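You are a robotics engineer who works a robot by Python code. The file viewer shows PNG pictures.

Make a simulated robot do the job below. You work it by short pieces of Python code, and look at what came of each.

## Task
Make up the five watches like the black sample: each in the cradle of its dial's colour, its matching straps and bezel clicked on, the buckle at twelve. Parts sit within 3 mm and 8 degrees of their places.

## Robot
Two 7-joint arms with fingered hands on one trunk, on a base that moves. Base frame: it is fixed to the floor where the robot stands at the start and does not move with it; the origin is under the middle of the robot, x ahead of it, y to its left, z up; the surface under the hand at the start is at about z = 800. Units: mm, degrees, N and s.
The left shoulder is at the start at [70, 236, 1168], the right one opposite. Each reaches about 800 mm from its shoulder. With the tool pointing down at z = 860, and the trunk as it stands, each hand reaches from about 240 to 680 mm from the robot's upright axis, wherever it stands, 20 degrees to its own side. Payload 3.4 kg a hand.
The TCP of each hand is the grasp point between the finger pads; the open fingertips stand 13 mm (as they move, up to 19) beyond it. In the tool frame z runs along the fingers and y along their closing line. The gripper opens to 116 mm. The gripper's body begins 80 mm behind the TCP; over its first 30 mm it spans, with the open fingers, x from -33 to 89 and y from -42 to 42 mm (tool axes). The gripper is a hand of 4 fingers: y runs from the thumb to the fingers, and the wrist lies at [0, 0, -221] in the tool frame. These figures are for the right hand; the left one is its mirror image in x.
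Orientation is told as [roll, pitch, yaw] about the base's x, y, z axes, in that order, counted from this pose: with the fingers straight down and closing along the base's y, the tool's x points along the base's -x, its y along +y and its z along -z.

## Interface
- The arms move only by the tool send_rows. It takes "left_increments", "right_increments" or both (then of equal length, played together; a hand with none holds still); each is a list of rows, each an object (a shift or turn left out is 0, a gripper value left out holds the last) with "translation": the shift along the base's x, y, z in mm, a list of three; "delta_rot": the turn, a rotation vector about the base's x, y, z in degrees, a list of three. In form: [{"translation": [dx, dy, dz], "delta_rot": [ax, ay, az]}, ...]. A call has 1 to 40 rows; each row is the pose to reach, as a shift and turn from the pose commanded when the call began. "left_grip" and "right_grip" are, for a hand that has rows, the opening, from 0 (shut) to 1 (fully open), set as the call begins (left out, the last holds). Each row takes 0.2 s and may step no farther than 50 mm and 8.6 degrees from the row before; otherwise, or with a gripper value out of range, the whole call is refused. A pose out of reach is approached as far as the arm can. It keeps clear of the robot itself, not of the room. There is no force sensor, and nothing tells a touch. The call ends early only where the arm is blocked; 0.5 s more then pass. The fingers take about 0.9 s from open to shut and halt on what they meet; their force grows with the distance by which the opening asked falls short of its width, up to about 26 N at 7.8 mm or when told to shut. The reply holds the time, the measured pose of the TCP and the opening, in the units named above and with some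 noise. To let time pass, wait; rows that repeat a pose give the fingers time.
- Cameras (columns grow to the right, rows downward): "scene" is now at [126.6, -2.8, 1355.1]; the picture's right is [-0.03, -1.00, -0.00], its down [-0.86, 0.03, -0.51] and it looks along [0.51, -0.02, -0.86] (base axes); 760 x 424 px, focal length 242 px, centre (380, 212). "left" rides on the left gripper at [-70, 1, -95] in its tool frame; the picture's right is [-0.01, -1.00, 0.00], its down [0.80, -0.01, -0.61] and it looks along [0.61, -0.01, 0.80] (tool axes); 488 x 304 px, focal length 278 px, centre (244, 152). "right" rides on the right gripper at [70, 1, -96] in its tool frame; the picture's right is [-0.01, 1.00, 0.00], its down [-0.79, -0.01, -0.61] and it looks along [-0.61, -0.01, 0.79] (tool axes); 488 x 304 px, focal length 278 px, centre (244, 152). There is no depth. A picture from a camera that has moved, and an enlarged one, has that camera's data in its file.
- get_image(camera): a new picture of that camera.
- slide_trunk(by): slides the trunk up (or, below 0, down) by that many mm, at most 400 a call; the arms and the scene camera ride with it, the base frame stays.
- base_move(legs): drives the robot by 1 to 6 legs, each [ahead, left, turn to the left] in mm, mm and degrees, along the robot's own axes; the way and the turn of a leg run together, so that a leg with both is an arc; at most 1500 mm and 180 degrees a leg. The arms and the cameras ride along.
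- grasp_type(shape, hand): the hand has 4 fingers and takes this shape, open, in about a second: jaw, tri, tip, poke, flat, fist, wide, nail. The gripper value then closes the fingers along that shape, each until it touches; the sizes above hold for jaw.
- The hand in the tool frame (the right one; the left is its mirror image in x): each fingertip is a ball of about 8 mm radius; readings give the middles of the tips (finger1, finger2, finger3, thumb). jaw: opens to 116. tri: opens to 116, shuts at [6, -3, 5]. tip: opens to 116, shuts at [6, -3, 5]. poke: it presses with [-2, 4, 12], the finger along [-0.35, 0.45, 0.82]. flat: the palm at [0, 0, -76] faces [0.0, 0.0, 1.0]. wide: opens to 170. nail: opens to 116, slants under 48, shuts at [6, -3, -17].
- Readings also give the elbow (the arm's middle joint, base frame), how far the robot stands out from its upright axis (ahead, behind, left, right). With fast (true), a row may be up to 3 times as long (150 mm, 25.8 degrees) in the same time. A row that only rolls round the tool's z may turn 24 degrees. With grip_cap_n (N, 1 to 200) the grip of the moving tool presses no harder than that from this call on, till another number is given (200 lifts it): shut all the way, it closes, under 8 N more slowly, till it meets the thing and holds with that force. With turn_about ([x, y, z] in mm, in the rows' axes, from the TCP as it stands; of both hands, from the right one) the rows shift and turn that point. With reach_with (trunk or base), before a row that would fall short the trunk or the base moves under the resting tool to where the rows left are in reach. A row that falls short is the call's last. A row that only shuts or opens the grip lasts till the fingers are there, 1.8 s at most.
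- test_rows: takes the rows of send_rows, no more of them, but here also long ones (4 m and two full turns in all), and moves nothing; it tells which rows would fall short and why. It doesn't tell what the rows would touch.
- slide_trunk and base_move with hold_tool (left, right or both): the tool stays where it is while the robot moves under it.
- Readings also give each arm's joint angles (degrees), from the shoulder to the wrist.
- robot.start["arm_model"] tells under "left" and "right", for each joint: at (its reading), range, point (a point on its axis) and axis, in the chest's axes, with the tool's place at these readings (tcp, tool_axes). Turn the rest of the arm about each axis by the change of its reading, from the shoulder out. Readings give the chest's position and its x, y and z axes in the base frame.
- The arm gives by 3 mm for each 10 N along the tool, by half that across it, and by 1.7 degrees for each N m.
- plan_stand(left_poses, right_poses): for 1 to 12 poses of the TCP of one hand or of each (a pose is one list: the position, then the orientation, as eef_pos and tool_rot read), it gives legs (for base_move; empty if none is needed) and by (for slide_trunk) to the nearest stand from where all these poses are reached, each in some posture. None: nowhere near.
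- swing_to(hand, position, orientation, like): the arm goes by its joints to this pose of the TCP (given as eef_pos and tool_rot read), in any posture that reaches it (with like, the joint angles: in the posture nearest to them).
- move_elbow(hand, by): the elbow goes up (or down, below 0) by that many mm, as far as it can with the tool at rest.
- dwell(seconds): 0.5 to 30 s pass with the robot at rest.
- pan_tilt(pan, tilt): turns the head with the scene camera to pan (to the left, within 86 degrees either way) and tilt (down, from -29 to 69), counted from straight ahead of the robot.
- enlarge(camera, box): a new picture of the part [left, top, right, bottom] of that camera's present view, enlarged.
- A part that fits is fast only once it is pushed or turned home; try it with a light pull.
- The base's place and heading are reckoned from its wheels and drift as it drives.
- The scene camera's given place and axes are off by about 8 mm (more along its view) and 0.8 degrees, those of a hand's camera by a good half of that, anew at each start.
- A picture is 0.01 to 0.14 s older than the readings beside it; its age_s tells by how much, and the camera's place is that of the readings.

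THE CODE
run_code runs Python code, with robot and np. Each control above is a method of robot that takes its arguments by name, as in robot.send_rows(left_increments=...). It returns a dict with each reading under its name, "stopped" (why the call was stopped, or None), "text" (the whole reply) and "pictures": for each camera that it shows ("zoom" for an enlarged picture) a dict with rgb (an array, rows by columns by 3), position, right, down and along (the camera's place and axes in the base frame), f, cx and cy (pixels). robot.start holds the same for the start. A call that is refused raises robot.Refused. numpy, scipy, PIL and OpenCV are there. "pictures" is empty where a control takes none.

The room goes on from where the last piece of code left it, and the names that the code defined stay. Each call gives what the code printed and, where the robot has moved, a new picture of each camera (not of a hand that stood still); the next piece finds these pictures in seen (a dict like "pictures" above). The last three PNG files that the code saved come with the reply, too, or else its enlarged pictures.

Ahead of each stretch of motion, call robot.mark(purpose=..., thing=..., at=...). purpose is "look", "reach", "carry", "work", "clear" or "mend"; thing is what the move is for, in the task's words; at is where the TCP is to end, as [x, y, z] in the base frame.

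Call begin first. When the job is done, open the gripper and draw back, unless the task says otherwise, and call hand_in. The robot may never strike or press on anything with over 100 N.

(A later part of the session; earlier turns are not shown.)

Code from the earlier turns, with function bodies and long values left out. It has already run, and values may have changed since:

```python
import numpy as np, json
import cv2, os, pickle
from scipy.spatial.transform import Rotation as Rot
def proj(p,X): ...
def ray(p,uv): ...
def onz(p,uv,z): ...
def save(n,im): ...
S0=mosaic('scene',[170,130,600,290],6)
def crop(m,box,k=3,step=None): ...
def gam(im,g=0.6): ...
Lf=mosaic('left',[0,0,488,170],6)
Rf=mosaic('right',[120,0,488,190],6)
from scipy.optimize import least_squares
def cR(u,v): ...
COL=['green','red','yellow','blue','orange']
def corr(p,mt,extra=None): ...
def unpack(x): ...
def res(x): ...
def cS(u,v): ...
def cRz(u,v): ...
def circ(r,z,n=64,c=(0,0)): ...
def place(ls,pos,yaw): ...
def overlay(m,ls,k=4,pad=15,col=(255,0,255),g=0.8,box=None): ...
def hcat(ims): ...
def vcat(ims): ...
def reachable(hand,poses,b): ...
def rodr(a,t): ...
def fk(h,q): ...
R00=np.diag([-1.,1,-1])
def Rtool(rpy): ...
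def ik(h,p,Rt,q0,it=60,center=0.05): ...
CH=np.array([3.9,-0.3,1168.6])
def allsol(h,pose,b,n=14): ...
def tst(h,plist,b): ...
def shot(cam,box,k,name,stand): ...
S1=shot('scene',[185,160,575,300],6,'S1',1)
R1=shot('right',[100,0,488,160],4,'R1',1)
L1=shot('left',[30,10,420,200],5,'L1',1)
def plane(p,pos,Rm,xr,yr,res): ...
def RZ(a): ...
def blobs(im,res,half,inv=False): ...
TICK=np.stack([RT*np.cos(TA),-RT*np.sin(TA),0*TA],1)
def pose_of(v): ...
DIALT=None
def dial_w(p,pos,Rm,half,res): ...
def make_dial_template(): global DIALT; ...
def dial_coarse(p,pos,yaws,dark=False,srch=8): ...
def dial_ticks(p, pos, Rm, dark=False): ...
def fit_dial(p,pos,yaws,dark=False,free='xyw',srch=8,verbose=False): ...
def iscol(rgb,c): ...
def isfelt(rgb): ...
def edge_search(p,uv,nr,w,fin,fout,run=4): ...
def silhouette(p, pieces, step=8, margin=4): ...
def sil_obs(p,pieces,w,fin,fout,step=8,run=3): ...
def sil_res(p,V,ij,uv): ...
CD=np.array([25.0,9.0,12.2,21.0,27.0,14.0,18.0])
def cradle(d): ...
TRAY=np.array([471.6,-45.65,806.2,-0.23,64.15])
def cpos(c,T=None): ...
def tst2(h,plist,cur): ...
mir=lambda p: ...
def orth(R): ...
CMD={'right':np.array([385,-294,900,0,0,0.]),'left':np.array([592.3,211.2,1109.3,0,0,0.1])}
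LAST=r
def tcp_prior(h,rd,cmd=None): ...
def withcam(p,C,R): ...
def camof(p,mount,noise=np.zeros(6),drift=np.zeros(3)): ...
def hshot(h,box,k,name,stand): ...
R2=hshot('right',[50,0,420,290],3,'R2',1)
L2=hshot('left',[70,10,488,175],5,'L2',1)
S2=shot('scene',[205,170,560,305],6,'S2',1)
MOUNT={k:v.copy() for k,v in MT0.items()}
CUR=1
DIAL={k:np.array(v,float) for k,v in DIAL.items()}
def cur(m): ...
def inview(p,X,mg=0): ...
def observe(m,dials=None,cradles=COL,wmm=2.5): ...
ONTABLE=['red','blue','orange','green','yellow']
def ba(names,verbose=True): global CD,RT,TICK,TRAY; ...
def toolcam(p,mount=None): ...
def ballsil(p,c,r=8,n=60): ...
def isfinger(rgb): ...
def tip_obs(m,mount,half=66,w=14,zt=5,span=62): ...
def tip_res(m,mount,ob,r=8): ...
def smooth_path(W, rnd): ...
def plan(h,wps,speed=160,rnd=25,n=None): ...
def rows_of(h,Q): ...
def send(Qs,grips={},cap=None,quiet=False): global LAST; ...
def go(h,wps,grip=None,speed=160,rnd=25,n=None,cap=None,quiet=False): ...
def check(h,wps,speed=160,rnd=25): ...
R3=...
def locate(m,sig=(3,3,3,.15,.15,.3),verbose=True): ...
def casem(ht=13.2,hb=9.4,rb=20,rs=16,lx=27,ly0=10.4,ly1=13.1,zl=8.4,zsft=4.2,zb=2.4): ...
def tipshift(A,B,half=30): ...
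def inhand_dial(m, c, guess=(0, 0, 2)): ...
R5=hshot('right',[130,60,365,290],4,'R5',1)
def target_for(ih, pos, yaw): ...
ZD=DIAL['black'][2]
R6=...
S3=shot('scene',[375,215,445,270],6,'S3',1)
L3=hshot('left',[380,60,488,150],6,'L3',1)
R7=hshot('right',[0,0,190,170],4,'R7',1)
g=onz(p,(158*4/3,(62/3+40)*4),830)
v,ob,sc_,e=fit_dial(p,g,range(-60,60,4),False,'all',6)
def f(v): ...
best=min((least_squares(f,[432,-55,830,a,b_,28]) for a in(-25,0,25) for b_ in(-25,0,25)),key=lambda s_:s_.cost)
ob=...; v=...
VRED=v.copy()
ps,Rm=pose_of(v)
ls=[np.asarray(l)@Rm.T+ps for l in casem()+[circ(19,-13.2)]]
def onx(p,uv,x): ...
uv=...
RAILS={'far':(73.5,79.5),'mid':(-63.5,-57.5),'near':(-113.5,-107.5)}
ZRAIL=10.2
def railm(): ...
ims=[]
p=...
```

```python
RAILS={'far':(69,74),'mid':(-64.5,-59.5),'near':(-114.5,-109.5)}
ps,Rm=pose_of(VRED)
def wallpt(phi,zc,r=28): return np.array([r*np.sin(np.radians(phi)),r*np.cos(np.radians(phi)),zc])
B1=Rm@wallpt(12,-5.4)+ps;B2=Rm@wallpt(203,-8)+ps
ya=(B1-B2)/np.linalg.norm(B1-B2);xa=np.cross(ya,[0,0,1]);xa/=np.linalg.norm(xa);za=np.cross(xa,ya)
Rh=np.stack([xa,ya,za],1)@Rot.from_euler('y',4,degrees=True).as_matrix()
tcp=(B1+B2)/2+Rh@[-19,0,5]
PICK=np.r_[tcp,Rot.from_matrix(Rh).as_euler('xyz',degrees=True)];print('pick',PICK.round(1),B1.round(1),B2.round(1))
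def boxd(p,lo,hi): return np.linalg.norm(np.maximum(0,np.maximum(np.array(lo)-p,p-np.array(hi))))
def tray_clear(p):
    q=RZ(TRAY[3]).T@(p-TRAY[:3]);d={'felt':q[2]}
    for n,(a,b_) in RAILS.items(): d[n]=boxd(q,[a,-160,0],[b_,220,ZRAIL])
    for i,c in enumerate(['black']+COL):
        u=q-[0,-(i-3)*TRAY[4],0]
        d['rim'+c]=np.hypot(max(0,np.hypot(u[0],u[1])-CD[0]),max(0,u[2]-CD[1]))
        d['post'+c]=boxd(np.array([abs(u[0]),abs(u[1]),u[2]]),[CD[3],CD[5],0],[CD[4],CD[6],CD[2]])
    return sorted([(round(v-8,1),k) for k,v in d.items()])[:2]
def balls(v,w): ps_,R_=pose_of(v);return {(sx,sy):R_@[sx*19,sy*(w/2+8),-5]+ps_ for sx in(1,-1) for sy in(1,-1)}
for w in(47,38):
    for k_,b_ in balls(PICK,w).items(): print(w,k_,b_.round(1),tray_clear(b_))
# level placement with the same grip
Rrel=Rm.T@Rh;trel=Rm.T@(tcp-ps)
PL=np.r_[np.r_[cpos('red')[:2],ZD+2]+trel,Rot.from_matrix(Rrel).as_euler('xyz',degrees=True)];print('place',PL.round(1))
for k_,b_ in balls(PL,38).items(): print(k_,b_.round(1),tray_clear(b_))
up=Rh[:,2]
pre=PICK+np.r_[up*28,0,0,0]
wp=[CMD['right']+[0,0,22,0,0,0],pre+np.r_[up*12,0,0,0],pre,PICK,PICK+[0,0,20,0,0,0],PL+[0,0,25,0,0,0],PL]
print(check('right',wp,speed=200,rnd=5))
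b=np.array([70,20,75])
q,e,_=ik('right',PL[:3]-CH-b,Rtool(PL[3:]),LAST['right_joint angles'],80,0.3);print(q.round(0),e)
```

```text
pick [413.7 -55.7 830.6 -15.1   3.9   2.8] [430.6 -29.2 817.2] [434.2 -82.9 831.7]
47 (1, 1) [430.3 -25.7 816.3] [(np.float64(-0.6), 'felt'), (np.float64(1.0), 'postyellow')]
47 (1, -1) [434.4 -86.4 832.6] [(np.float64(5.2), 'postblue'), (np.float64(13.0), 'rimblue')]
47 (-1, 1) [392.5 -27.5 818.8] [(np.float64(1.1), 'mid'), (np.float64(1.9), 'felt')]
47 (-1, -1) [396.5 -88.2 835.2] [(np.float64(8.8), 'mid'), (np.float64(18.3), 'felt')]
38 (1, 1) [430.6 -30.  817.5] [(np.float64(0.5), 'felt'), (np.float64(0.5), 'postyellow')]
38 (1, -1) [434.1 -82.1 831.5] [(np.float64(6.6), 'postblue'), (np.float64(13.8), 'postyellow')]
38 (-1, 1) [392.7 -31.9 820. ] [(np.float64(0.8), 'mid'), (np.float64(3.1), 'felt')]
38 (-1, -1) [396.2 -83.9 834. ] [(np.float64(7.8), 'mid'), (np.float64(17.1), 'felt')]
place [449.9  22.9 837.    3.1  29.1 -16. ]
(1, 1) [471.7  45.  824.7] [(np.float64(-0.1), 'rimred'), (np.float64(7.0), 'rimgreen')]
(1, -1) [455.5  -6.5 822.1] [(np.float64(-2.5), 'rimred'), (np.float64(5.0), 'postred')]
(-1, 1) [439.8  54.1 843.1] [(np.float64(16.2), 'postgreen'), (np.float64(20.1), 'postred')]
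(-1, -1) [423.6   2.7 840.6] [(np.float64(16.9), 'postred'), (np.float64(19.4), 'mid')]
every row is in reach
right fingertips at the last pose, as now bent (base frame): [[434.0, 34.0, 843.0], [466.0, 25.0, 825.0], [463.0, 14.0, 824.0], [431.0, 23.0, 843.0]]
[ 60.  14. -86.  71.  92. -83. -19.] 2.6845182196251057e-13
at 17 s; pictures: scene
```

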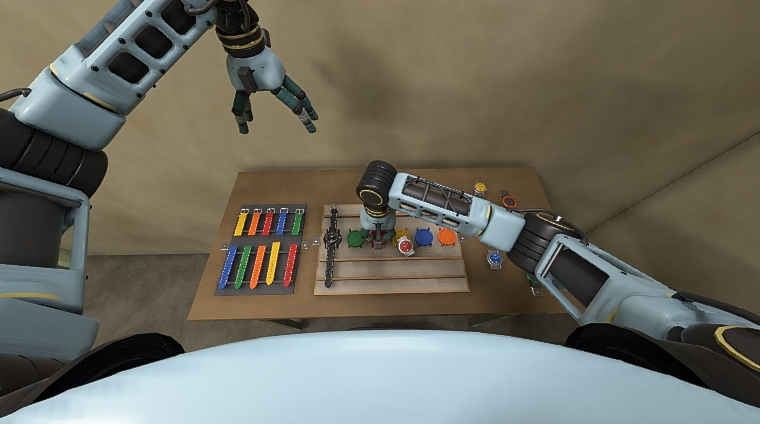

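```python
B1=Rm@wallpt(11,-5.4)+ps;B2=Rm@wallpt(202,-6.4)+ps
ya=(B1-B2)/np.linalg.norm(B1-B2);xa=np.cross(ya,[0,0,1]);xa/=np.linalg.norm(xa);za=np.cross(xa,ya)
Rh=np.stack([xa,ya,za],1)@Rot.from_euler('y',5,degrees=True).as_matrix()
tcp=(B1+B2)/2+Rh@[-19,0,5];PICK=np.r_[tcp,Rot.from_matrix(Rh).as_euler('xyz',degrees=True)];up=Rh[:,2];print(PICK.round(1))
pre=PICK+np.r_[up*20,0,0,0]
robot.mark(purpose='mend',thing='fallen red watch case',at=[float(x) for x in PICK[:3]])
r=go('right',[CMD['right']+[0,0,26,0,0,0],pre+np.r_[up*20,0,0,0],pre],grip=47,speed=130,rnd=20,cap=4)
R8=hshot('right',[0,20,488,280],3,'R8',1)
print(observe(R8,dials=[],wmm=4));locate(R8)
print(observe(R8,dials=[],wmm=1));v=locate(R8)
p=cur(R8);ob=dial_ticks(p,*pose_of(VRED));print(len(ob))
if len(ob)>4:
    ii=[o[0] for o in ob];u2=np.array([o[1] for o in ob])
    so=least_squares(lambda v:(proj(p,TICK[ii]@pose_of(v)[1].T+v[:3])-u2).ravel(),VRED);print(so.x.round(2),VRED.round(2))
save('a.png',overlay(p,[np.asarray(l)@Rm.T+ps for l in casem()]+[ballsil(p,b_) for b_ in balls(PICK,47).values()],1.2,box=[0,0,1464,780]))
```

```text
[413.4 -55.3 831.5 -17.    4.8   2.6]
right t 19.1 cmd [414.8 -49.3 850.6 -17.    4.8   2.6] err [ 0.4 -2.8  0.6  0.  -0.2  0.1] w 47.1 tips [[19.0, 32.2, 5.6], [-19.0, 31.1, 4.3], [-18.9, -32.3, 4.9], [19.1, -32.7, 5.3]]
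({}, {'red': 8, 'yellow': 36, 'blue': 18, 'orange': 35})
R8 true tcp [415.22 -50.91 851.67 -16.93   4.66   2.74] minus cmd [ 0.46 -1.57  1.1   0.09 -0.12  0.14] med res 0.18
({}, {'red': 8, 'yellow': 35, 'blue': 18, 'orange': 33})
R8 true tcp [415.21 -50.87 851.67 -16.95   4.66   2.74] minus cmd [ 0.46 -1.53  1.09  0.07 -0.13  0.13] med res 0.18
10
[431.54 -53.8  831.89 -23.81 -17.47  28.24] [431.8  -53.9  831.34 -25.44 -17.52  28.12]
at 19 s; pictures: scene, right, a.png
```

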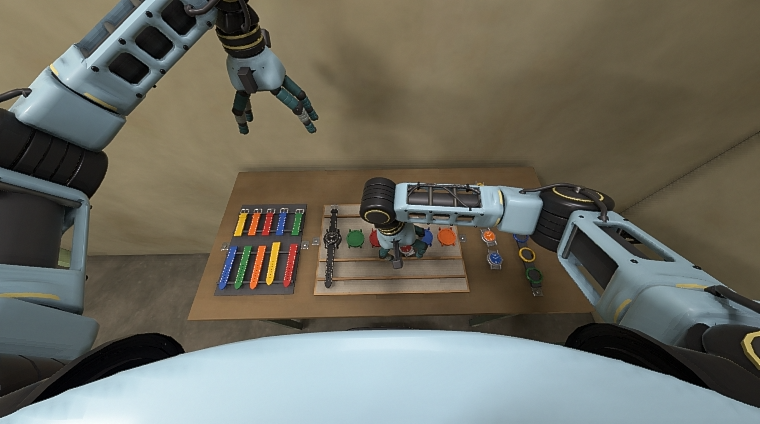

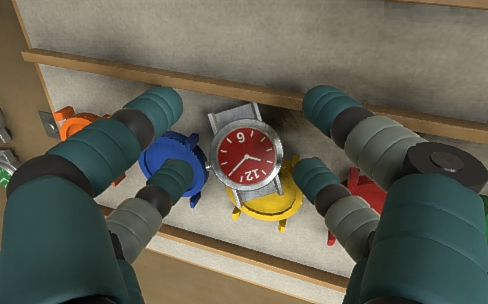

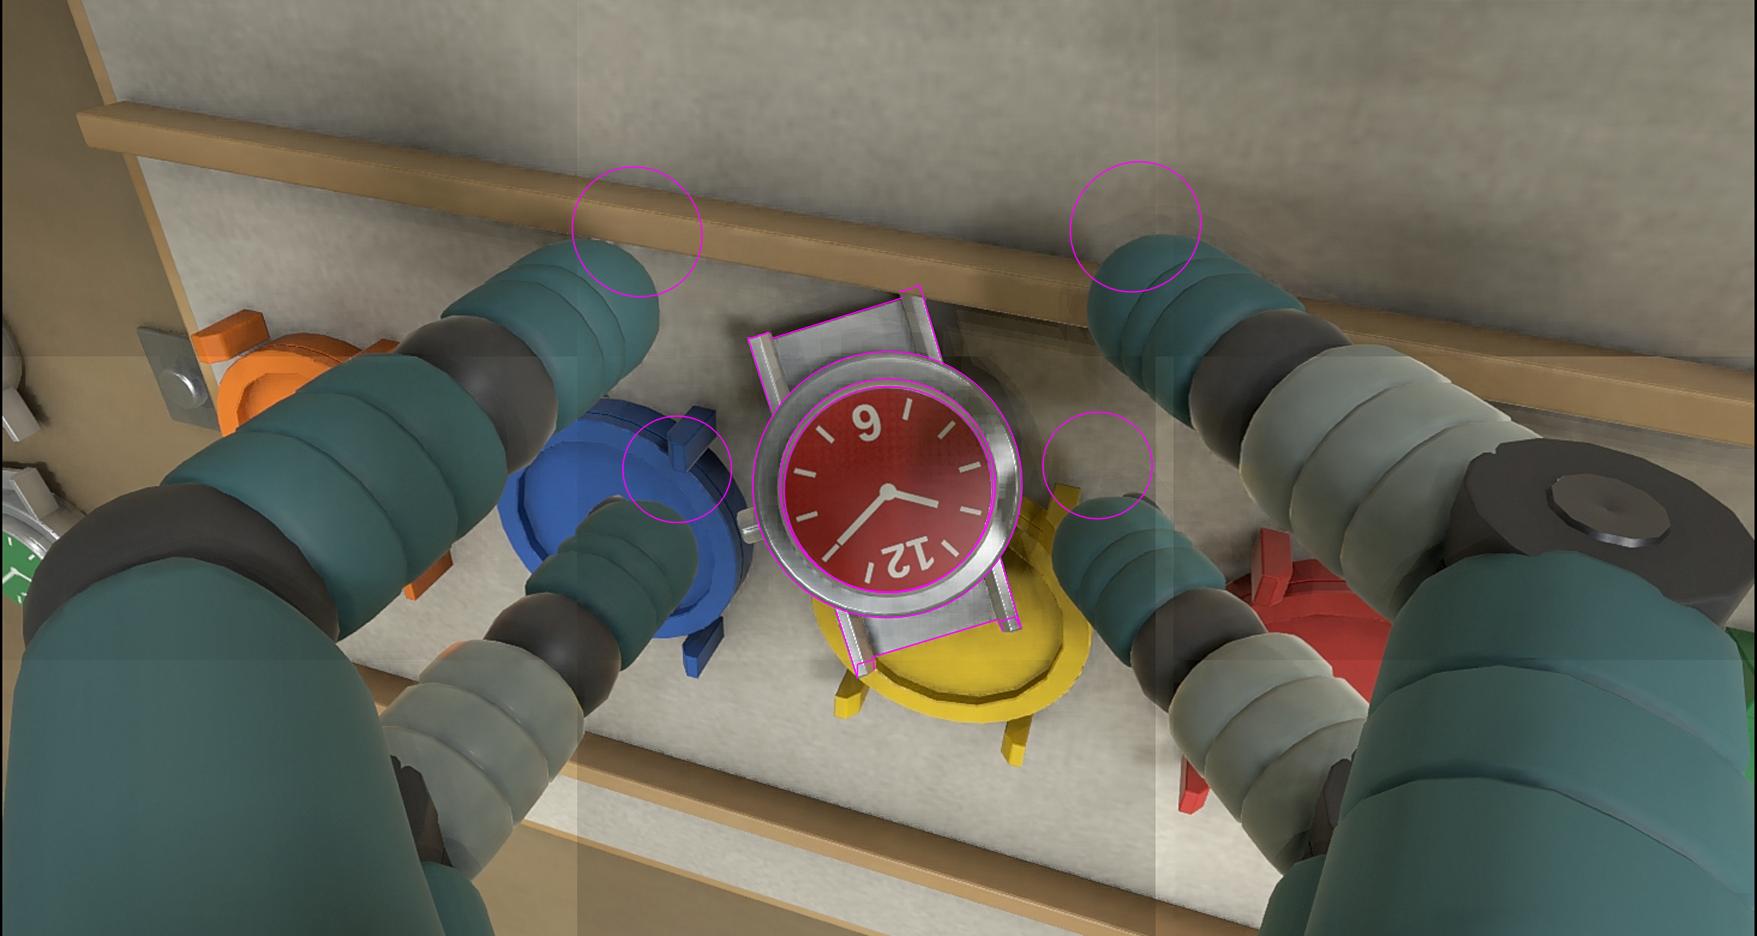

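```python
off=v-CMD['right']
r=go('right',[PICK-off],speed=50)
def relook(h,name,box,k,dials,cradles=COL,wmm=3,stand=None):
    m=hshot(h,box,k,name,CUR if stand is None else stand)
    observe(m,dials=dials,cradles=cradles,wmm=wmm);locate(m,verbose=False)
    o=observe(m,dials=dials,cradles=cradles,wmm=1);print(o);return m,locate(m)
R9,v=relook('right','R9',[0,20,488,280],3,[])
print('true-PICK',(v-PICK).round(2))
def refit_dial(p,v0,dark=False):
    v_=np.array(v0,float)
    for it in range(3):
        ob=dial_ticks(p,*pose_of(v_),dark)
        if len(ob)<5: return None
        ii=[o[0] for o in ob];u2=np.array([o[1] for o in ob])
        so=least_squares(lambda z:(proj(p,TICK[ii]@pose_of(z)[1].T+z[:3])-u2).ravel(),v_);v_=so.x
    return v_
p=cur(R9);vv=refit_dial(p,VRED);print(vv.round(2))
ps2,Rm2=pose_of(vv)
for k_,b_ in balls(v,47).items():
    q=Rm2.T@(b_-ps2);print(k_,q.round(1),'r',np.hypot(*q[:2]).round(1),'phi',np.degrees(np.arctan2(q[0],q[1])).round(0),tray_clear(b_))
save('a.png',gam(R9['rgb'],0.8))
```

```text
right t 20.2 cmd [413.  -53.7 830.4 -17.1   4.9   2.5] err [ 1.   0.2  2.3  0.1 -0.3  0.2] w 47.0 tips [[19.0, 32.2, 5.6], [-19.5, 30.3, 3.9], [-18.9, -32.3, 4.9], [19.1, -32.7, 5.3]]
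({}, {'red': 21, 'yellow': 32, 'blue': 17, 'orange': 37})
R9 true tcp [414.51 -53.21 833.07 -16.92   4.64   2.71] minus cmd [ 1.54  0.52  2.64  0.18 -0.27  0.24] med res 0.28
true-PICK [ 1.09  2.05  1.55  0.11 -0.14  0.1 ]
[431.66 -53.77 831.68 -24.09 -17.45  28.21]
(1, 1) [ 8.7 31.6 -5. ] r 32.8 phi 15.0 [(np.float64(0.7), 'felt'), (np.float64(1.0), 'postyellow')]
(1, -1) [ -9.3 -28.8  -4.8] r 30.2 phi -162.0 [(np.float64(8.8), 'postblue'), (np.float64(16.1), 'rimblue')]
(-1, 1) [-23.   41.1  13.7] r 47.1 phi -29.0 [(np.float64(0.6), 'mid'), (np.float64(3.8), 'felt')]
(-1, -1) [-41.  -19.2  13.9] r 45.3 phi -115.0 [(np.float64(12.2), 'mid'), (np.float64(22.1), 'felt')]
at 20 s; pictures: scene, right, a.png
```

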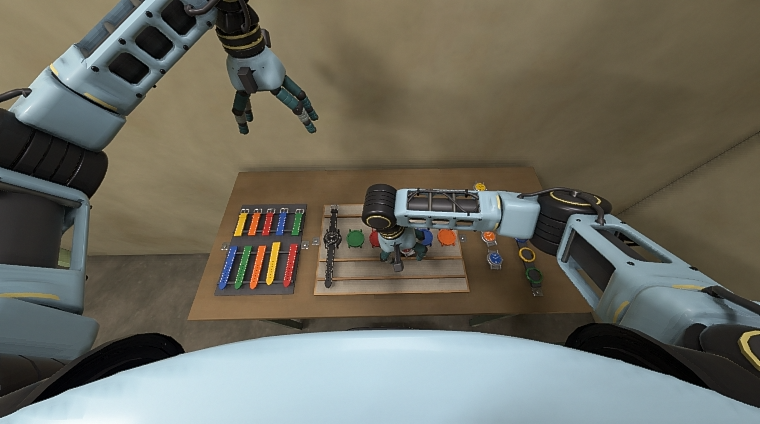

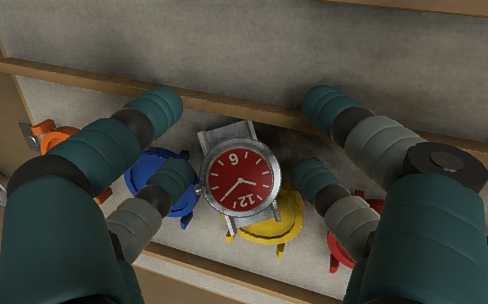

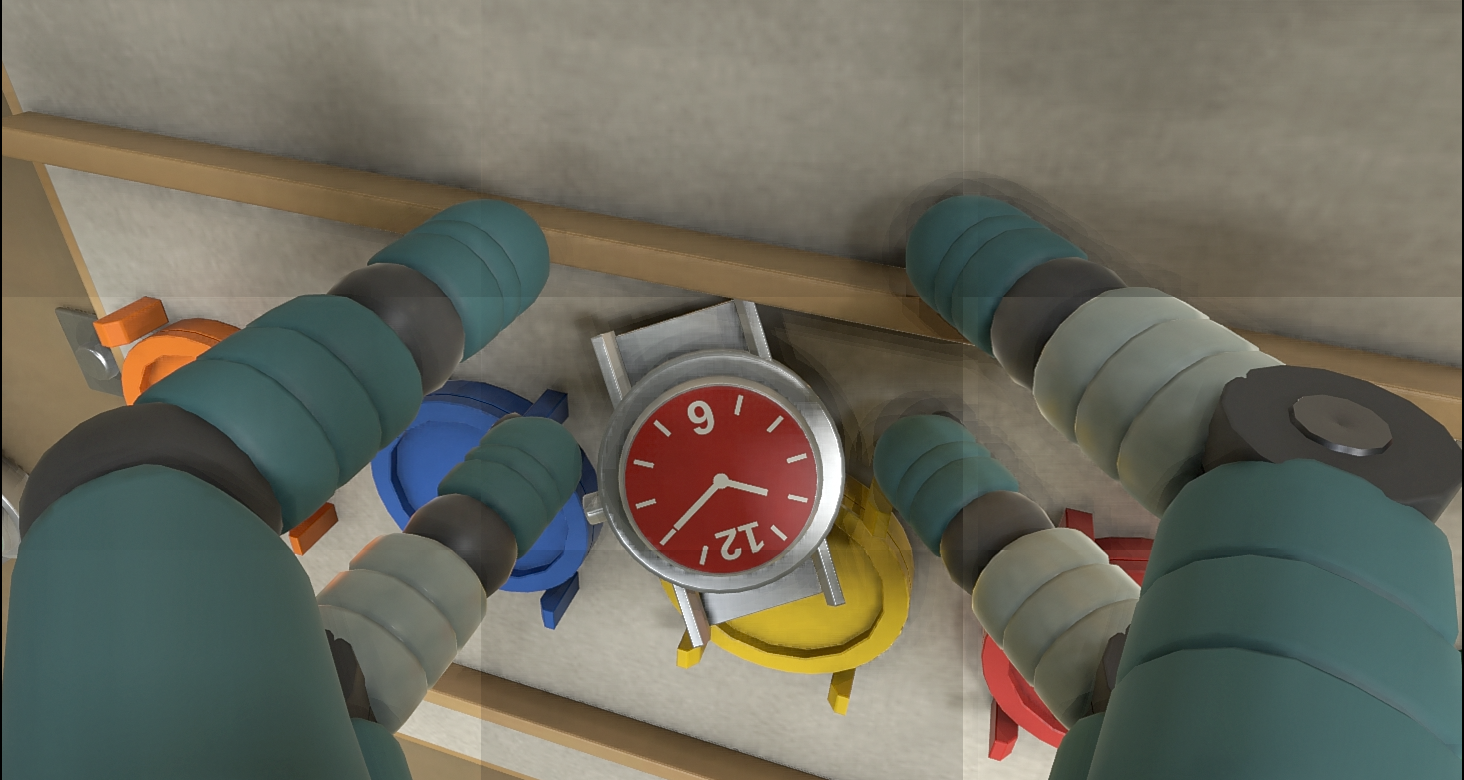

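```python
r=go('right',[CMD['right']+[-1.1,-1.7,-1.2,0,0,0]],n=1)
r=go('right',[CMD['right']],grip=28,n=1,cap=4)
R10,v=relook('right','R10',[0,20,488,280],3,[])
print('true-PICK',(v-PICK).round(2))
p=cur(R10);vv=refit_dial(p,vv);print(vv)
def tips_world(h,v):
    ps_,R_=pose_of(v);return [R_@R00@np.array(t)+ps_ for t in LAST[h+'_fingertips']]
if vv is not None:
    ps2,Rm2=pose_of(vv)
    for b_ in tips_world('right',v):
        q=Rm2.T@(b_-ps2);print(q.round(1),'r',np.hypot(*q[:2]).round(1),'phi',np.degrees(np.arctan2(q[0],q[1])).round(0),tray_clear(b_))
save('a.png',gam(R10['rgb'],0.8))
```

```text
right t 20.9 cmd [411.9 -55.4 829.2 -17.1   4.9   2.5] err [ 1.2  2.9  3.   0.1 -0.2 -0.3] w 47.1 tips [[19.0, 32.2, 5.6], [-19.3, 30.1, 3.7], [-18.9, -32.3, 4.9], [19.1, -32.7, 5.3]]
right t 26.1 cmd [411.9 -55.4 829.2 -17.1   4.9   2.5] err [-0.1  0.8  1.4  0.2 -0.2 -0.1] w 32.6 tips [[18.3, 19.7, 3.0], [-19.0, 26.4, 4.4], [-19.3, -26.0, 3.8], [18.7, -21.2, 4.2]]
({}, {'red': 12, 'yellow': 33, 'blue': 15, 'orange': 29})
R10 true tcp [412.98 -53.76 831.19 -16.85   4.73   2.28] minus cmd [ 1.11  1.67  1.97  0.24 -0.17 -0.19] med res 0.28
true-PICK [-0.44  1.5  -0.33  0.17 -0.05 -0.32]
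None
at 26 s; pictures: scene, right, a.png
```

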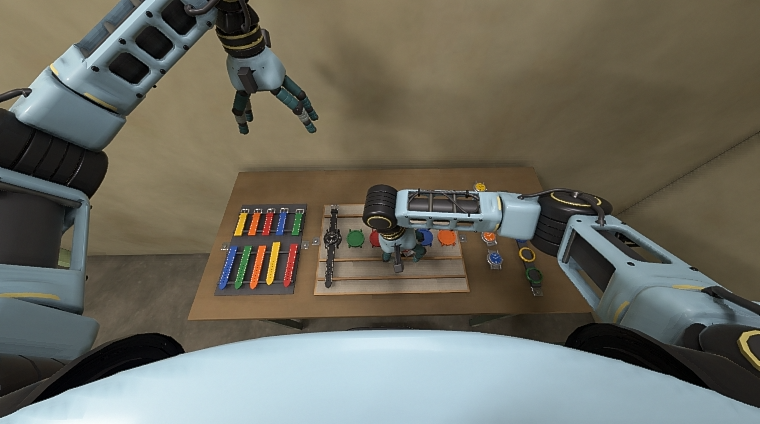

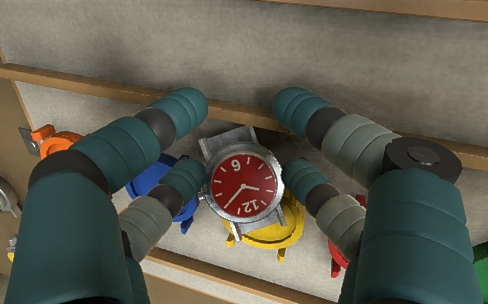

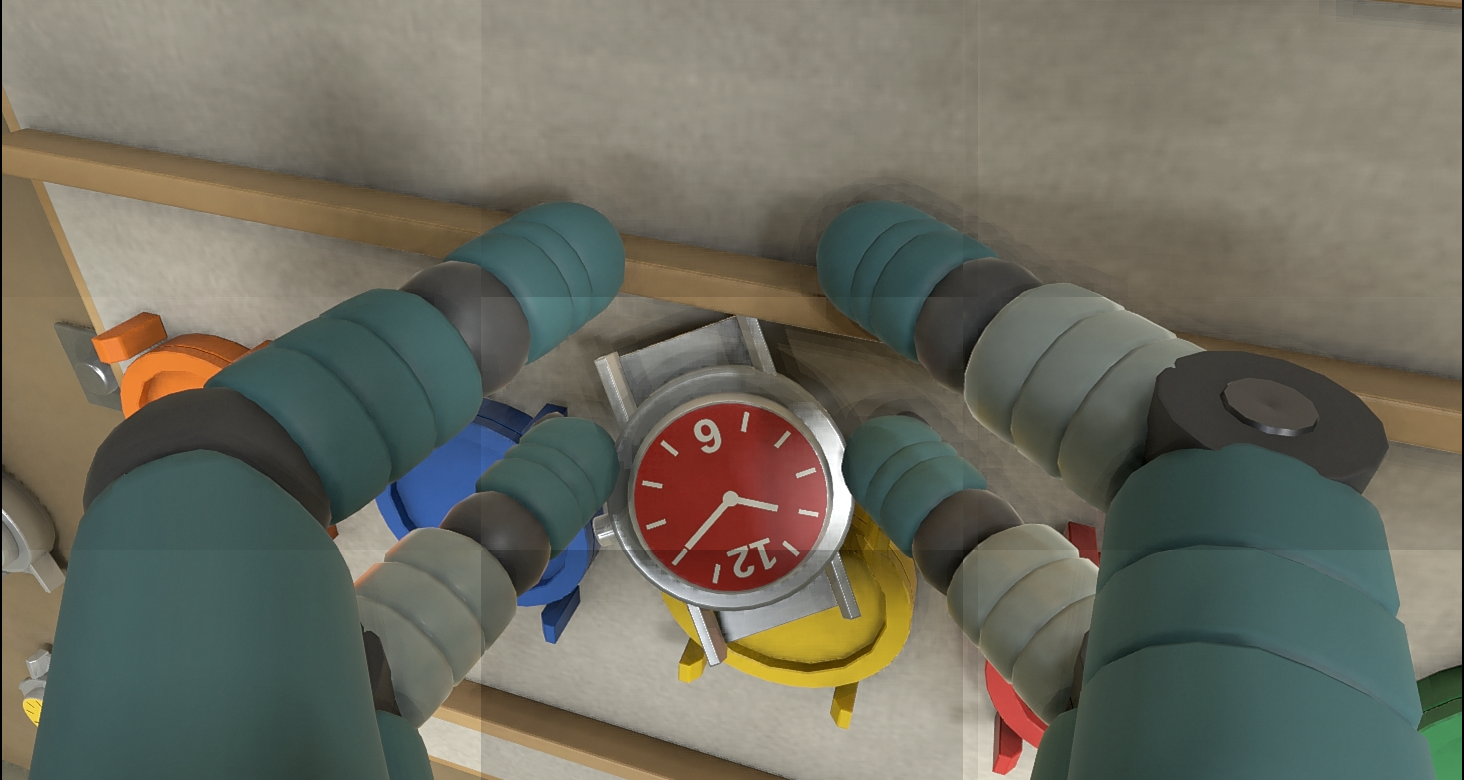

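```python
def find_dial(p,v0,dark=False,srch=6,dyaw=range(-12,13,3)):
    ps_,R_=pose_of(v0);best=None;n=DIALT.shape[0];mk=np.zeros((n,n),np.float32);cv2.circle(mk,(n//2,n//2),int(14.4*5),1,-1)
    for dy in dyaw:
        R2_=R_@RZ(dy);im,X,Y=dial_w(p,ps_,R2_,15+srch,5);g=-im[...,0] if dark else im.min(2)
        r_=np.nan_to_num(cv2.matchTemplate(cv2.GaussianBlur(g,(0,0),1.5),DIALT,cv2.TM_CCOEFF_NORMED,mask=mk),posinf=0,neginf=0)
        i,j=np.unravel_index(r_.argmax(),r_.shape)
        if best is None or r_[i,j]>best[0]: best=(r_[i,j],np.r_[ps_+R2_@[srch-i/5,srch-j/5,0],Rot.from_matrix(R2_).as_euler('xyz',degrees=True)])
    return refit_dial(p,best[1],dark)
vv=find_dial(p,VRED);print(vv.round(2))
def report(vv,v,h='right'):
    ps2,Rm2=pose_of(vv)
    for b_ in tips_world(h,v):
        q=Rm2.T@(b_-ps2);print(q.round(1),'r',np.hypot(*q[:2]).round(1),'phi',np.degrees(np.arctan2(q[0],q[1])).round(0),tray_clear(b_))
report(vv,v)
def rel(a,b_): # pose b in the frame of pose a
    pa,Ra=pose_of(a);pb,Rb=pose_of(b_);return np.r_[Ra.T@(pb-pa),Rot.from_matrix(Ra.T@Rb).as_euler('xyz',degrees=True)]
def comp(a,b_):
    pa,Ra=pose_of(a);pb,Rb=pose_of(b_);return np.r_[pa+Ra@pb,Rot.from_matrix(Ra@Rb).as_euler('xyz',degrees=True)]
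def inv(a): return rel(a,np.zeros(6))
IH=rel(v,vv);print('in hand',IH.round(2))
```

```text
[431.86 -52.34 831.3  -24.54 -16.4   30.08]
[-26.4  29.9  14. ] r 39.9 phi -41.0 [(np.float64(1.6), 'mid'), (np.float64(7.2), 'felt')]
[ 5.8 25.7 -5.6] r 26.4 phi 13.0 [(np.float64(0.9), 'felt'), (np.float64(1.1), 'postyellow')]
[-10.8 -24.   -5. ] r 26.3 phi -156.0 [(np.float64(10.2), 'postblue'), (np.float64(12.5), 'postyellow')]
[-40.6  -8.5  13.3] r 41.5 phi -102.0 [(np.float64(8.9), 'mid'), (np.float64(17.9), 'felt')]
in hand [ 18.85   0.16   1.79 -10.17 -27.78  21.64]
at 26 s; pictures: none, as the robot has not moved
```

```python
def inhand(h,guess,dark=False,box=None,name='tmp',k=4):
    if box is None:
        q=dict(cam=h,tcp=np.zeros(6),f=278.4,cx=244,cy=152);c=proj(camof(q,MOUNT[h]),guess[:3]);box=[int(c[0]-58),int(c[1]-36),int(c[0]+58),int(c[1]+36)];k=4
        box=[int(c[0]-58),int(c[1]-50),int(c[0]+58),int(c[1]+50)]
    m=hshot(h,box,k,name,CUR);q=dict(m);q['tcp']=np.zeros(6);p=camof(q,MOUNT[h])
    return find_dial(p,guess,dark),m
def tips_in(ih,h='right'):
    ps2,Rm2=pose_of(ih);out=[]
    for t in LAST[h+'_fingertips']:
        q=Rm2.T@(R00@np.array(t)-ps2);out.append('(r %.1f phi %.0f z %.1f)'%(np.hypot(*q[:2]),np.degrees(np.arctan2(q[0],q[1])),q[2]))
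    return ' '.join(out)
r=go('right',[CMD['right']+[2,0,14,0,0,0]],speed=50)
ih,m=inhand('right',IH);print(ih if ih is None else (ih.round(2),tips_in(ih)))
save('a.png',m['rgb'])
```

```text
right t 27.1 cmd [413.9 -55.4 843.2 -17.1   4.9   2.5] err [ 1.   0.8 -1.  -0.  -0.  -0.2] w 32.5 tips [[18.3, 19.7, 3.0], [-19.3, 26.6, 5.0], [-19.1, -24.7, 4.6], [18.7, -21.2, 4.2]]
(array([ 19.04,   0.47,   1.43, -10.47, -26.21,  21.72]), '(r 39.9 phi -42 z 13.8) (r 26.3 phi 13 z -5.6) (r 25.3 phi -154 z -5.6) (r 42.0 phi -102 z 12.6)')
at 27 s; pictures: scene, right, a.png
```

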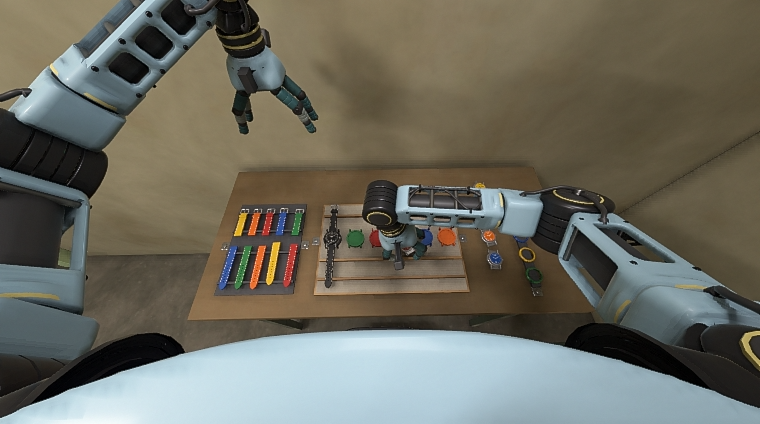

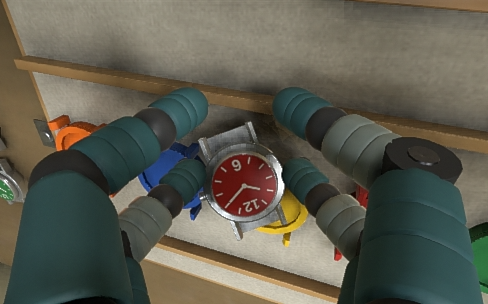

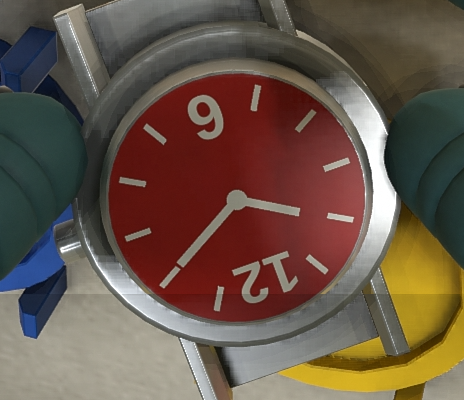

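```python
IH=ih
c_now=comp(CMD['right'],IH);cr=cpos('red')
cw=[c_now+[1,2,9,0,0,0],np.r_[cr[0],cr[1],850,0,0,TRAY[3]],np.r_[cr[0],cr[1],840,0,0,TRAY[3]]]
wp=[comp(c,inv(IH)) for c in cw];print(np.round(wp,1))
tx=check('right',wp,speed=130,rnd=12);print(tx)
if tx.startswith('every row'):
    robot.mark(purpose='mend',thing='red watch case to the red cradle',at=[float(x) for x in wp[-1][:3]-[0,0,10]])
    r=go('right',wp,speed=130,rnd=12)
    ih,m=inhand('right',IH);print(ih if ih is None else (ih.round(2),tips_in(ih)))
    R11,v=relook('right','R11',[0,20,488,280],3,['black'],wmm=4)
    if ih is not None: print('case',comp(v,ih).round(2),'cradle',cr.round(2))
    save('a.png',gam(R11['rgb'],0.8))
```

```text
[[414.9 -53.4 852.2 -17.1   4.9   2.5]
 [449.5  23.8 857.7   0.5  28.1 -19.3]
 [449.5  23.8 847.7   0.5  28.1 -19.3]]
every row is in reach
right fingertips at the last pose, as now bent (base frame): [[439.0, 49.0, 854.0], [472.0, 43.0, 835.0], [455.0, -5.0, 835.0], [425.0, 10.0, 853.0]]
right t 30.0 cmd [449.5  23.8 847.7   0.5  28.1 -19.3] err [ 0.7  1.5 -0.5 -0.  -0.2  0.1] w 32.4 tips [[18.3, 19.7, 3.0], [-19.3, 26.6, 5.0], [-19.1, -24.7, 4.6], [18.7, -21.2, 4.2]]
(array([ 19.29,   0.43,   1.31, -10.68, -25.8 ,  21.6 ]), '(r 40.1 phi -42 z 14.0) (r 26.4 phi 13 z -5.2) (r 25.2 phi -154 z -5.5) (r 42.3 phi -102 z 12.5)')
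({}, {'green': 16, 'red': 14, 'yellow': 14})
R11 true tcp [450.51  23.77 847.72   0.51  27.95 -19.17] minus cmd [ 1.   -0.01  0.02 -0.01 -0.13  0.11] med res 0.33
case [467.32  18.37 839.84  -0.32   0.3   -0.05] cradle [466.14  18.45 808.92]
at 30 s; pictures: scene, right, a.png
```

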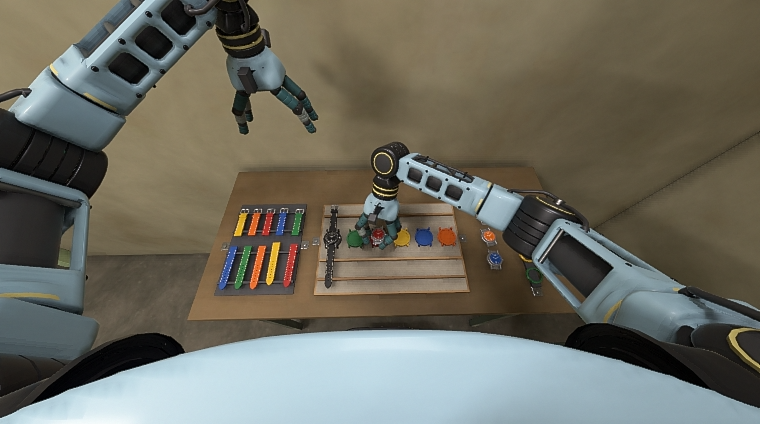

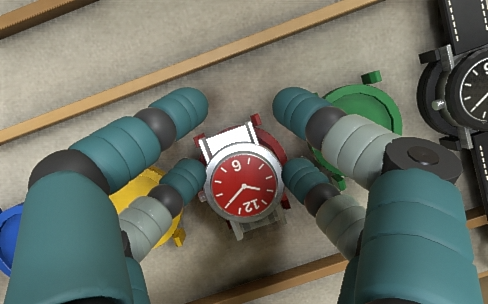

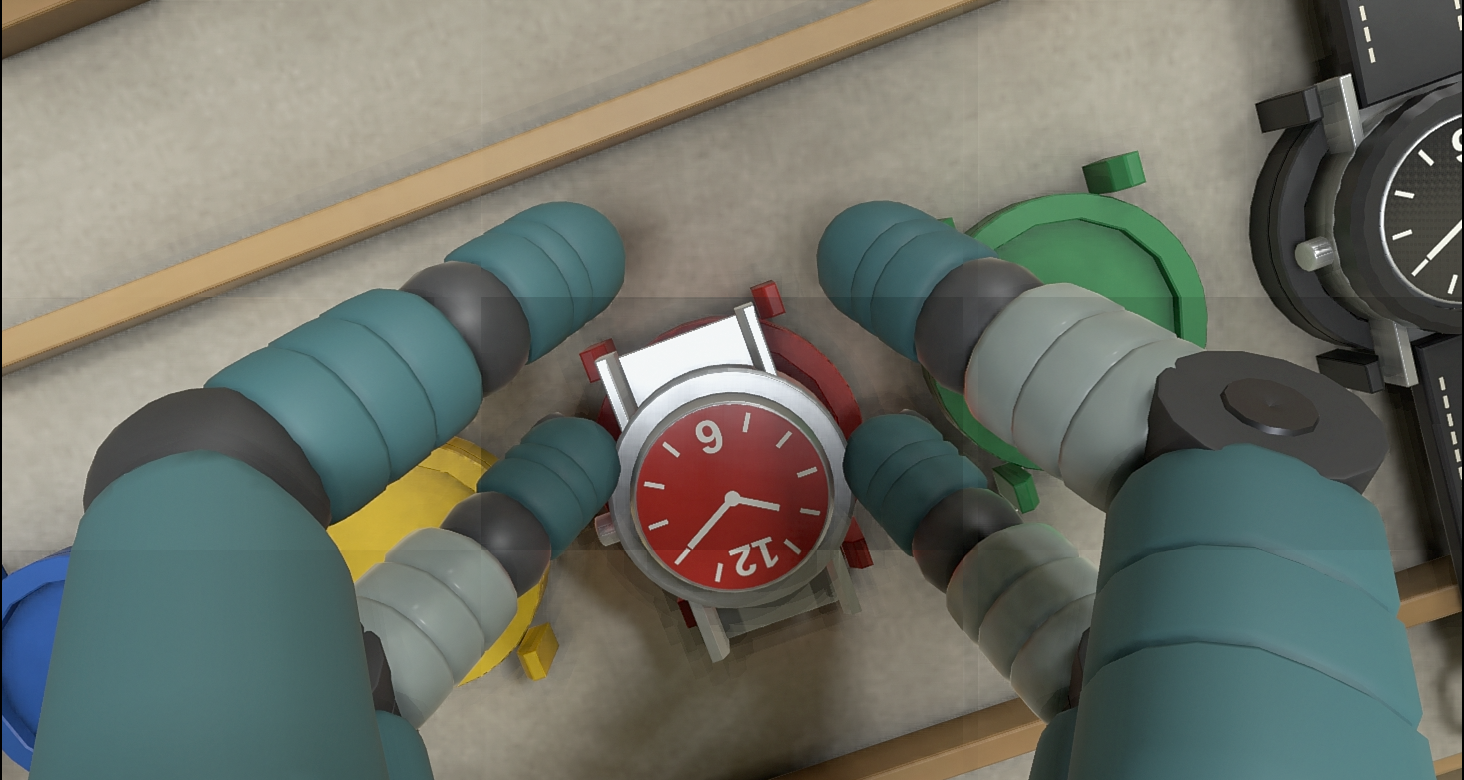

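```python
IH=ih
cs=comp(v,IH);dlt=np.r_[cr[:2]-cs[:2],831.2-cs[2],0,0,0]
r=go('right',[CMD['right']+dlt*[1,1,0.4,0,0,0],CMD['right']+dlt],speed=30,rnd=2)
ih,m=inhand('right',IH);print(ih if ih is None else (ih.round(2),tips_in(ih)))
R12,v=relook('right','R12',[0,20,488,280],3,['black'],wmm=3)
if ih is not None: print('case',comp(v,ih).round(2),'cradle',cr.round(2))
save('a.png',gam(R12['rgb'],0.8))
```

```text
right t 31.0 cmd [448.3  23.9 839.1   0.5  28.1 -19.3] err [-1.2 -0.5 -1.  -0.  -0.2  0.1] w 32.4 tips [[18.3, 19.7, 3.0], [-19.3, 26.6, 5.0], [-19.1, -24.7, 4.6], [18.7, -21.2, 4.2]]
(array([ 19.28,   0.43,   1.32, -10.62, -25.78,  21.6 ]), '(r 40.1 phi -42 z 13.9) (r 26.4 phi 13 z -5.2) (r 25.2 phi -154 z -5.5) (r 42.3 phi -102 z 12.5)')
({}, {'green': 17, 'red': 15, 'yellow': 20})
R12 true tcp [448.95  23.16 839.01   0.55  27.91 -19.16] minus cmd [ 0.62 -0.7  -0.05  0.02 -0.17  0.11] med res 0.26
case [465.77  17.76 831.15  -0.24   0.28  -0.06] cradle [466.14  18.45 808.92]
at 31 s; pictures: scene, right, a.png
```

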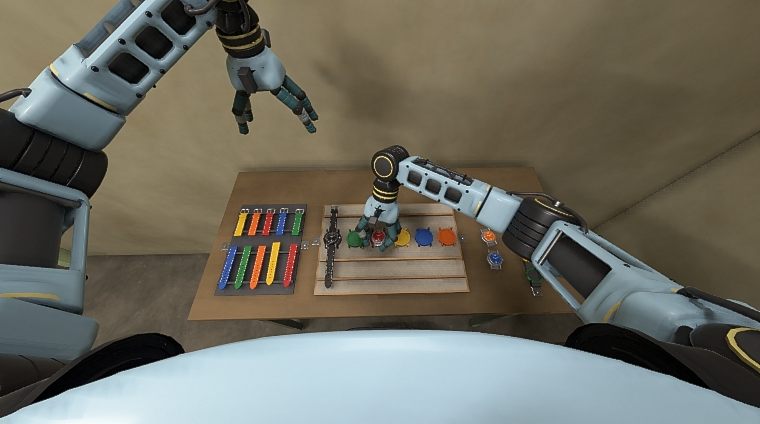

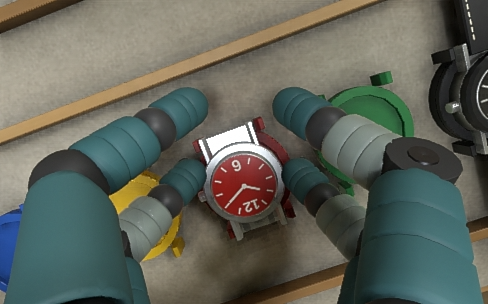

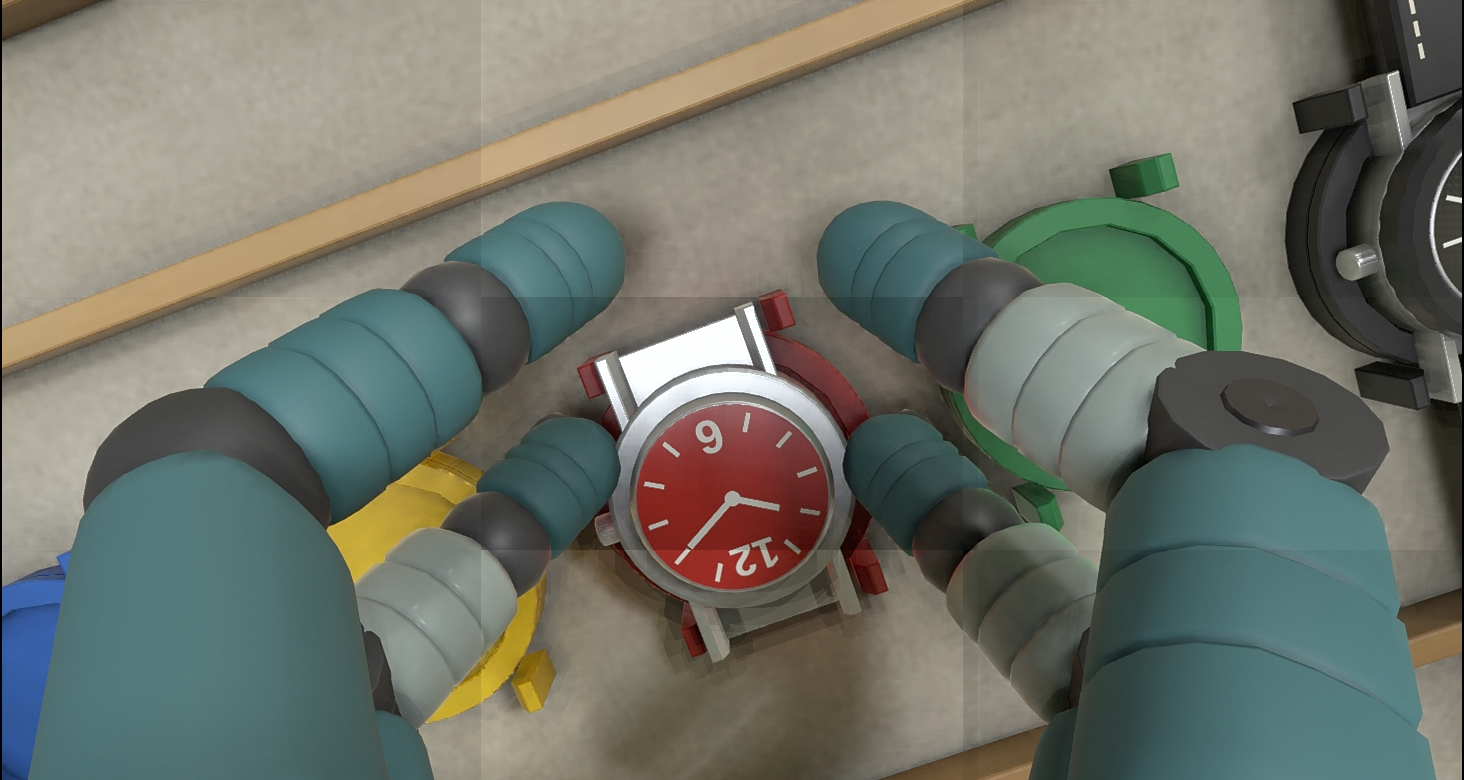

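```python
r=go('right',[CMD['right']+[0.35,0.75,-1.7,0,0,0]],n=1)
robot.mark(purpose='clear',thing='red watch case',at=[float(x) for x in CMD['right'][:3]+[0,0,25]])
r=go('right',[CMD['right']],grip=47,n=1)
R13,v=relook('right','R13',[0,20,488,280],3,['black'],wmm=3)
vv=find_dial(cur(R13),np.r_[cr[:2],ZD,0,0,0]);print('red case',vv.round(2),'seat',cr[:2].round(2),ZD.round(2))
save('a.png',gam(R13['rgb'],0.8))
```

```text
right t 31.6 cmd [448.7  24.6 837.4   0.5  28.1 -19.3] err [ 0.3 -0.7  1.6  0.1 -0.2  0.1] w 32.4 tips [[18.3, 19.7, 3.0], [-19.3, 26.6, 5.0], [-19.1, -24.7, 4.6], [18.7, -21.2, 4.2]]
right t 32.6 cmd [448.7  24.6 837.4   0.5  28.1 -19.3] err [ 0.1 -0.4  1.2  0.1 -0.2  0.1] w 46.7 tips [[19.7, 31.3, 5.1], [-19.3, 31.1, 4.2], [-18.6, -32.1, 4.8], [19.5, -31.5, 5.5]]
({}, {'green': 16, 'red': 21, 'yellow': 18})
R13 true tcp [449.55  24.3  837.36   0.58  27.92 -19.13] minus cmd [ 0.87 -0.31 -0.    0.05 -0.16  0.14] med res 0.29
red case [466.39  18.92 828.19   0.41   0.26  -0.02] seat [466.14  18.45] 828.1
at 33 s; pictures: scene, right, a.png
```

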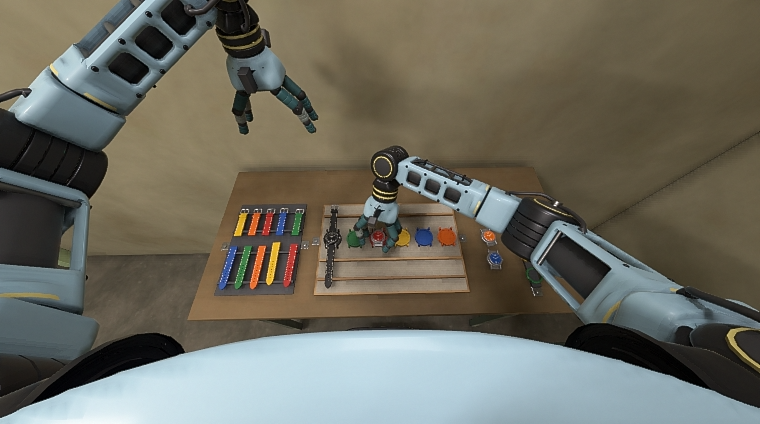

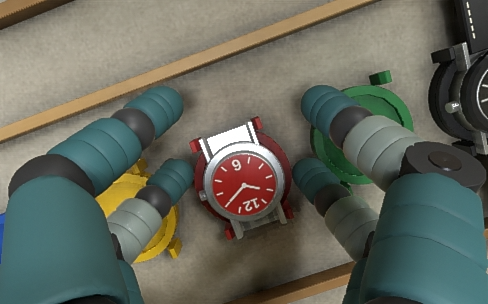

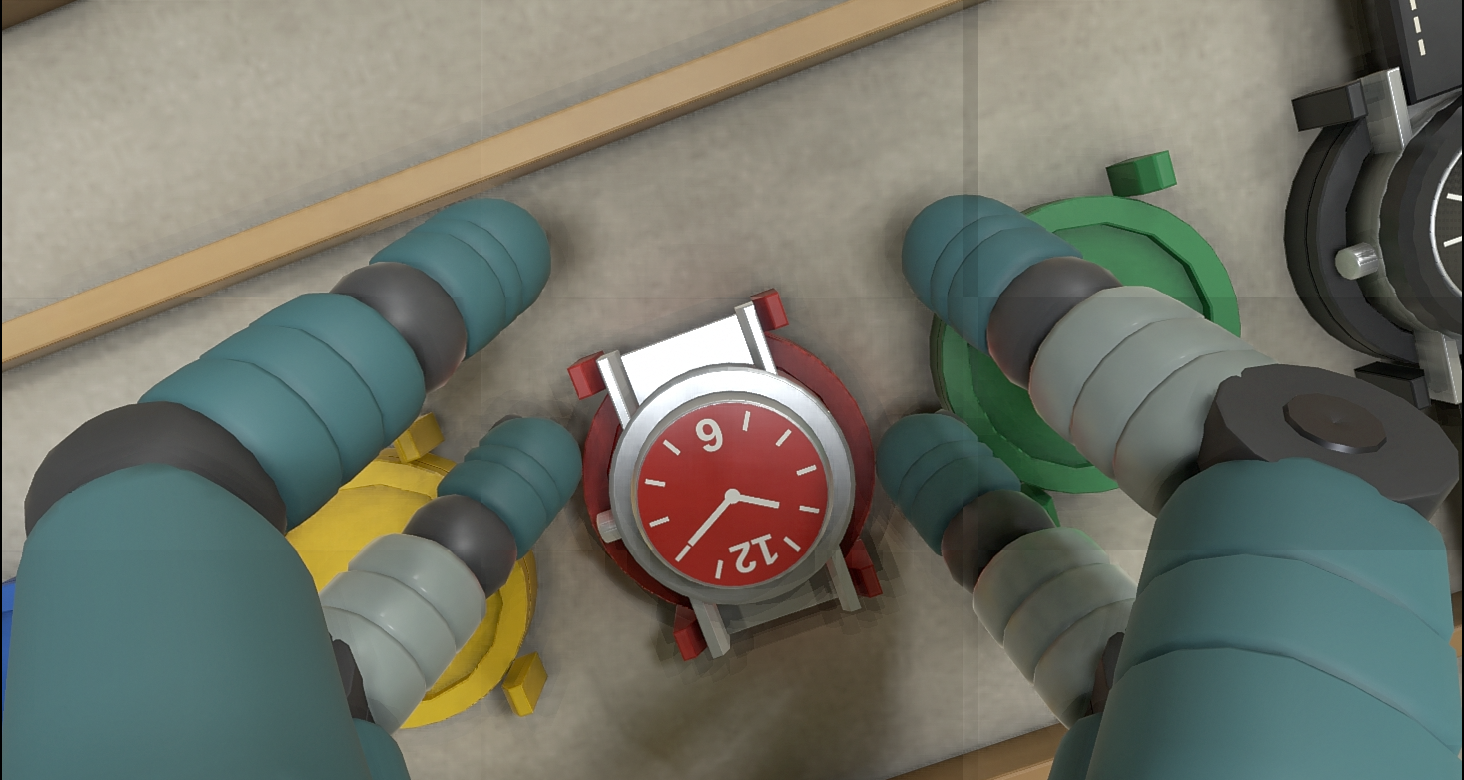

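```python
DIAL['red']=np.r_[vv[:2],ZD,vv[5]];ONTABLE.remove('red')
def case_grip(yaw=23,pitch=-18,zc=-5.3):
    Rg=Rot.from_euler('xyz',[0,pitch,yaw],degrees=True).as_matrix()
    return np.r_[np.array([0,0,zc])-Rg@[-19 if pitch<0 else 19,0,-5],0,pitch,yaw]
G=case_grip()
def dpose(c): d=DIAL[c];return np.r_[d[:3],0,0,d[3]]
def up(v,dz): return np.array(v,float)+[0,0,dz,0,0,0]
def hover_case(c,rise=26):
    T=comp(dpose(c),G);c0=CMD['right'].copy()
    wp=[up(c0,rise),np.r_[T[:2],max(c0[2]+rise,866),T[3:]],up(T,22)]
    tx=check('right',wp+[T],speed=170,rnd=25)
    if not tx.startswith('every row'): print(tx);return
    robot.mark(purpose='reach',thing=c+' watch case',at=[float(x) for x in T[:3]])
    go('right',wp,grip=47,speed=170,rnd=25)
    return see_case(c)
def see_case(c):
    # true hand pose from the case's own dial
    m=hshot('right',[165,20,325,215],3,'C'+c,CUR)
    observe(m,dials=[c],cradles=[]);print({k:len(x[0]) for k,x in m['dobs'].items()});v=locate(m)
    print('true - grasp',rel(comp(dpose(c),G),v).round(2));save('a.png',gam(m['rgb'],0.8));return v
for c in('yellow','green','orange','blue'):
    T=comp(dpose(c),G);S=comp(np.r_[cpos(c)[:2],ZD+2,0,0,TRAY[3]],G)
    print(c,T.round(1),S.round(1),[min(tray_clear(b_)) for b_ in balls(S,47).values()])
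v=hover_case('yellow');print(LAST['right_joint angles'])
```

```text
yellow [ 649.6 -304.2  819.6    0.   -18.     8.1] [481.2 -39.1 835.4  -0.  -18.   22.9] [(np.float64(7.5), 'postred'), (np.float64(16.1), 'postyellow'), (np.float64(2.2), 'rimyellow'), (np.float64(2.2), 'rimyellow')]
green [ 545.5 -284.8  819.6   -0.   -18.    30.9] [481.5  88.8 835.4  -0.  -18.   22.9] [(np.float64(7.5), 'postblack'), (np.float64(16.1), 'postgreen'), (np.float64(2.2), 'rimgreen'), (np.float64(2.2), 'rimgreen')]
orange [ 479.  -283.7  819.6    0.   -18.    34.9] [ 480.9 -166.9  835.4   -0.   -18.    22.9] [(np.float64(7.5), 'postblue'), (np.float64(16.1), 'postorange'), (np.float64(2.2), 'rimorange'), (np.float64(2.2), 'rimorange')]
blue [ 415.3 -288.   819.6    0.   -18.    17.9] [ 481.1 -103.   835.4   -0.   -18.    22.9] [(np.float64(7.5), 'postyellow'), (np.float64(16.1), 'postblue'), (np.float64(2.2), 'rimblue'), (np.float64(2.2), 'rimblue')]
right t 37.9 cmd [ 649.6 -304.2  841.6    0.   -18.     8.1] err [ 0.  -0.3 -0.3 -0.1  0.1  0.1] w 46.8 tips [[19.7, 31.3, 5.1], [-19.3, 31.1, 4.2], [-18.6, -32.1, 4.8], [19.5, -31.5, 5.5]]
{'yellow': 10}
Cyellow true tcp [ 648.84 -304.85  842.04   -0.09  -17.91    8.17] minus cmd [-0.72 -0.67  0.46 -0.09  0.09  0.1 ] med res 0.16
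true - grasp [ 6.17 -0.56 21.61 -0.06  0.09  0.09]
[52.4, 50.3, -68.7, 76.6, 63.3, -59.2, -71.5]
at 38 s; pictures: scene, right, a.png
```

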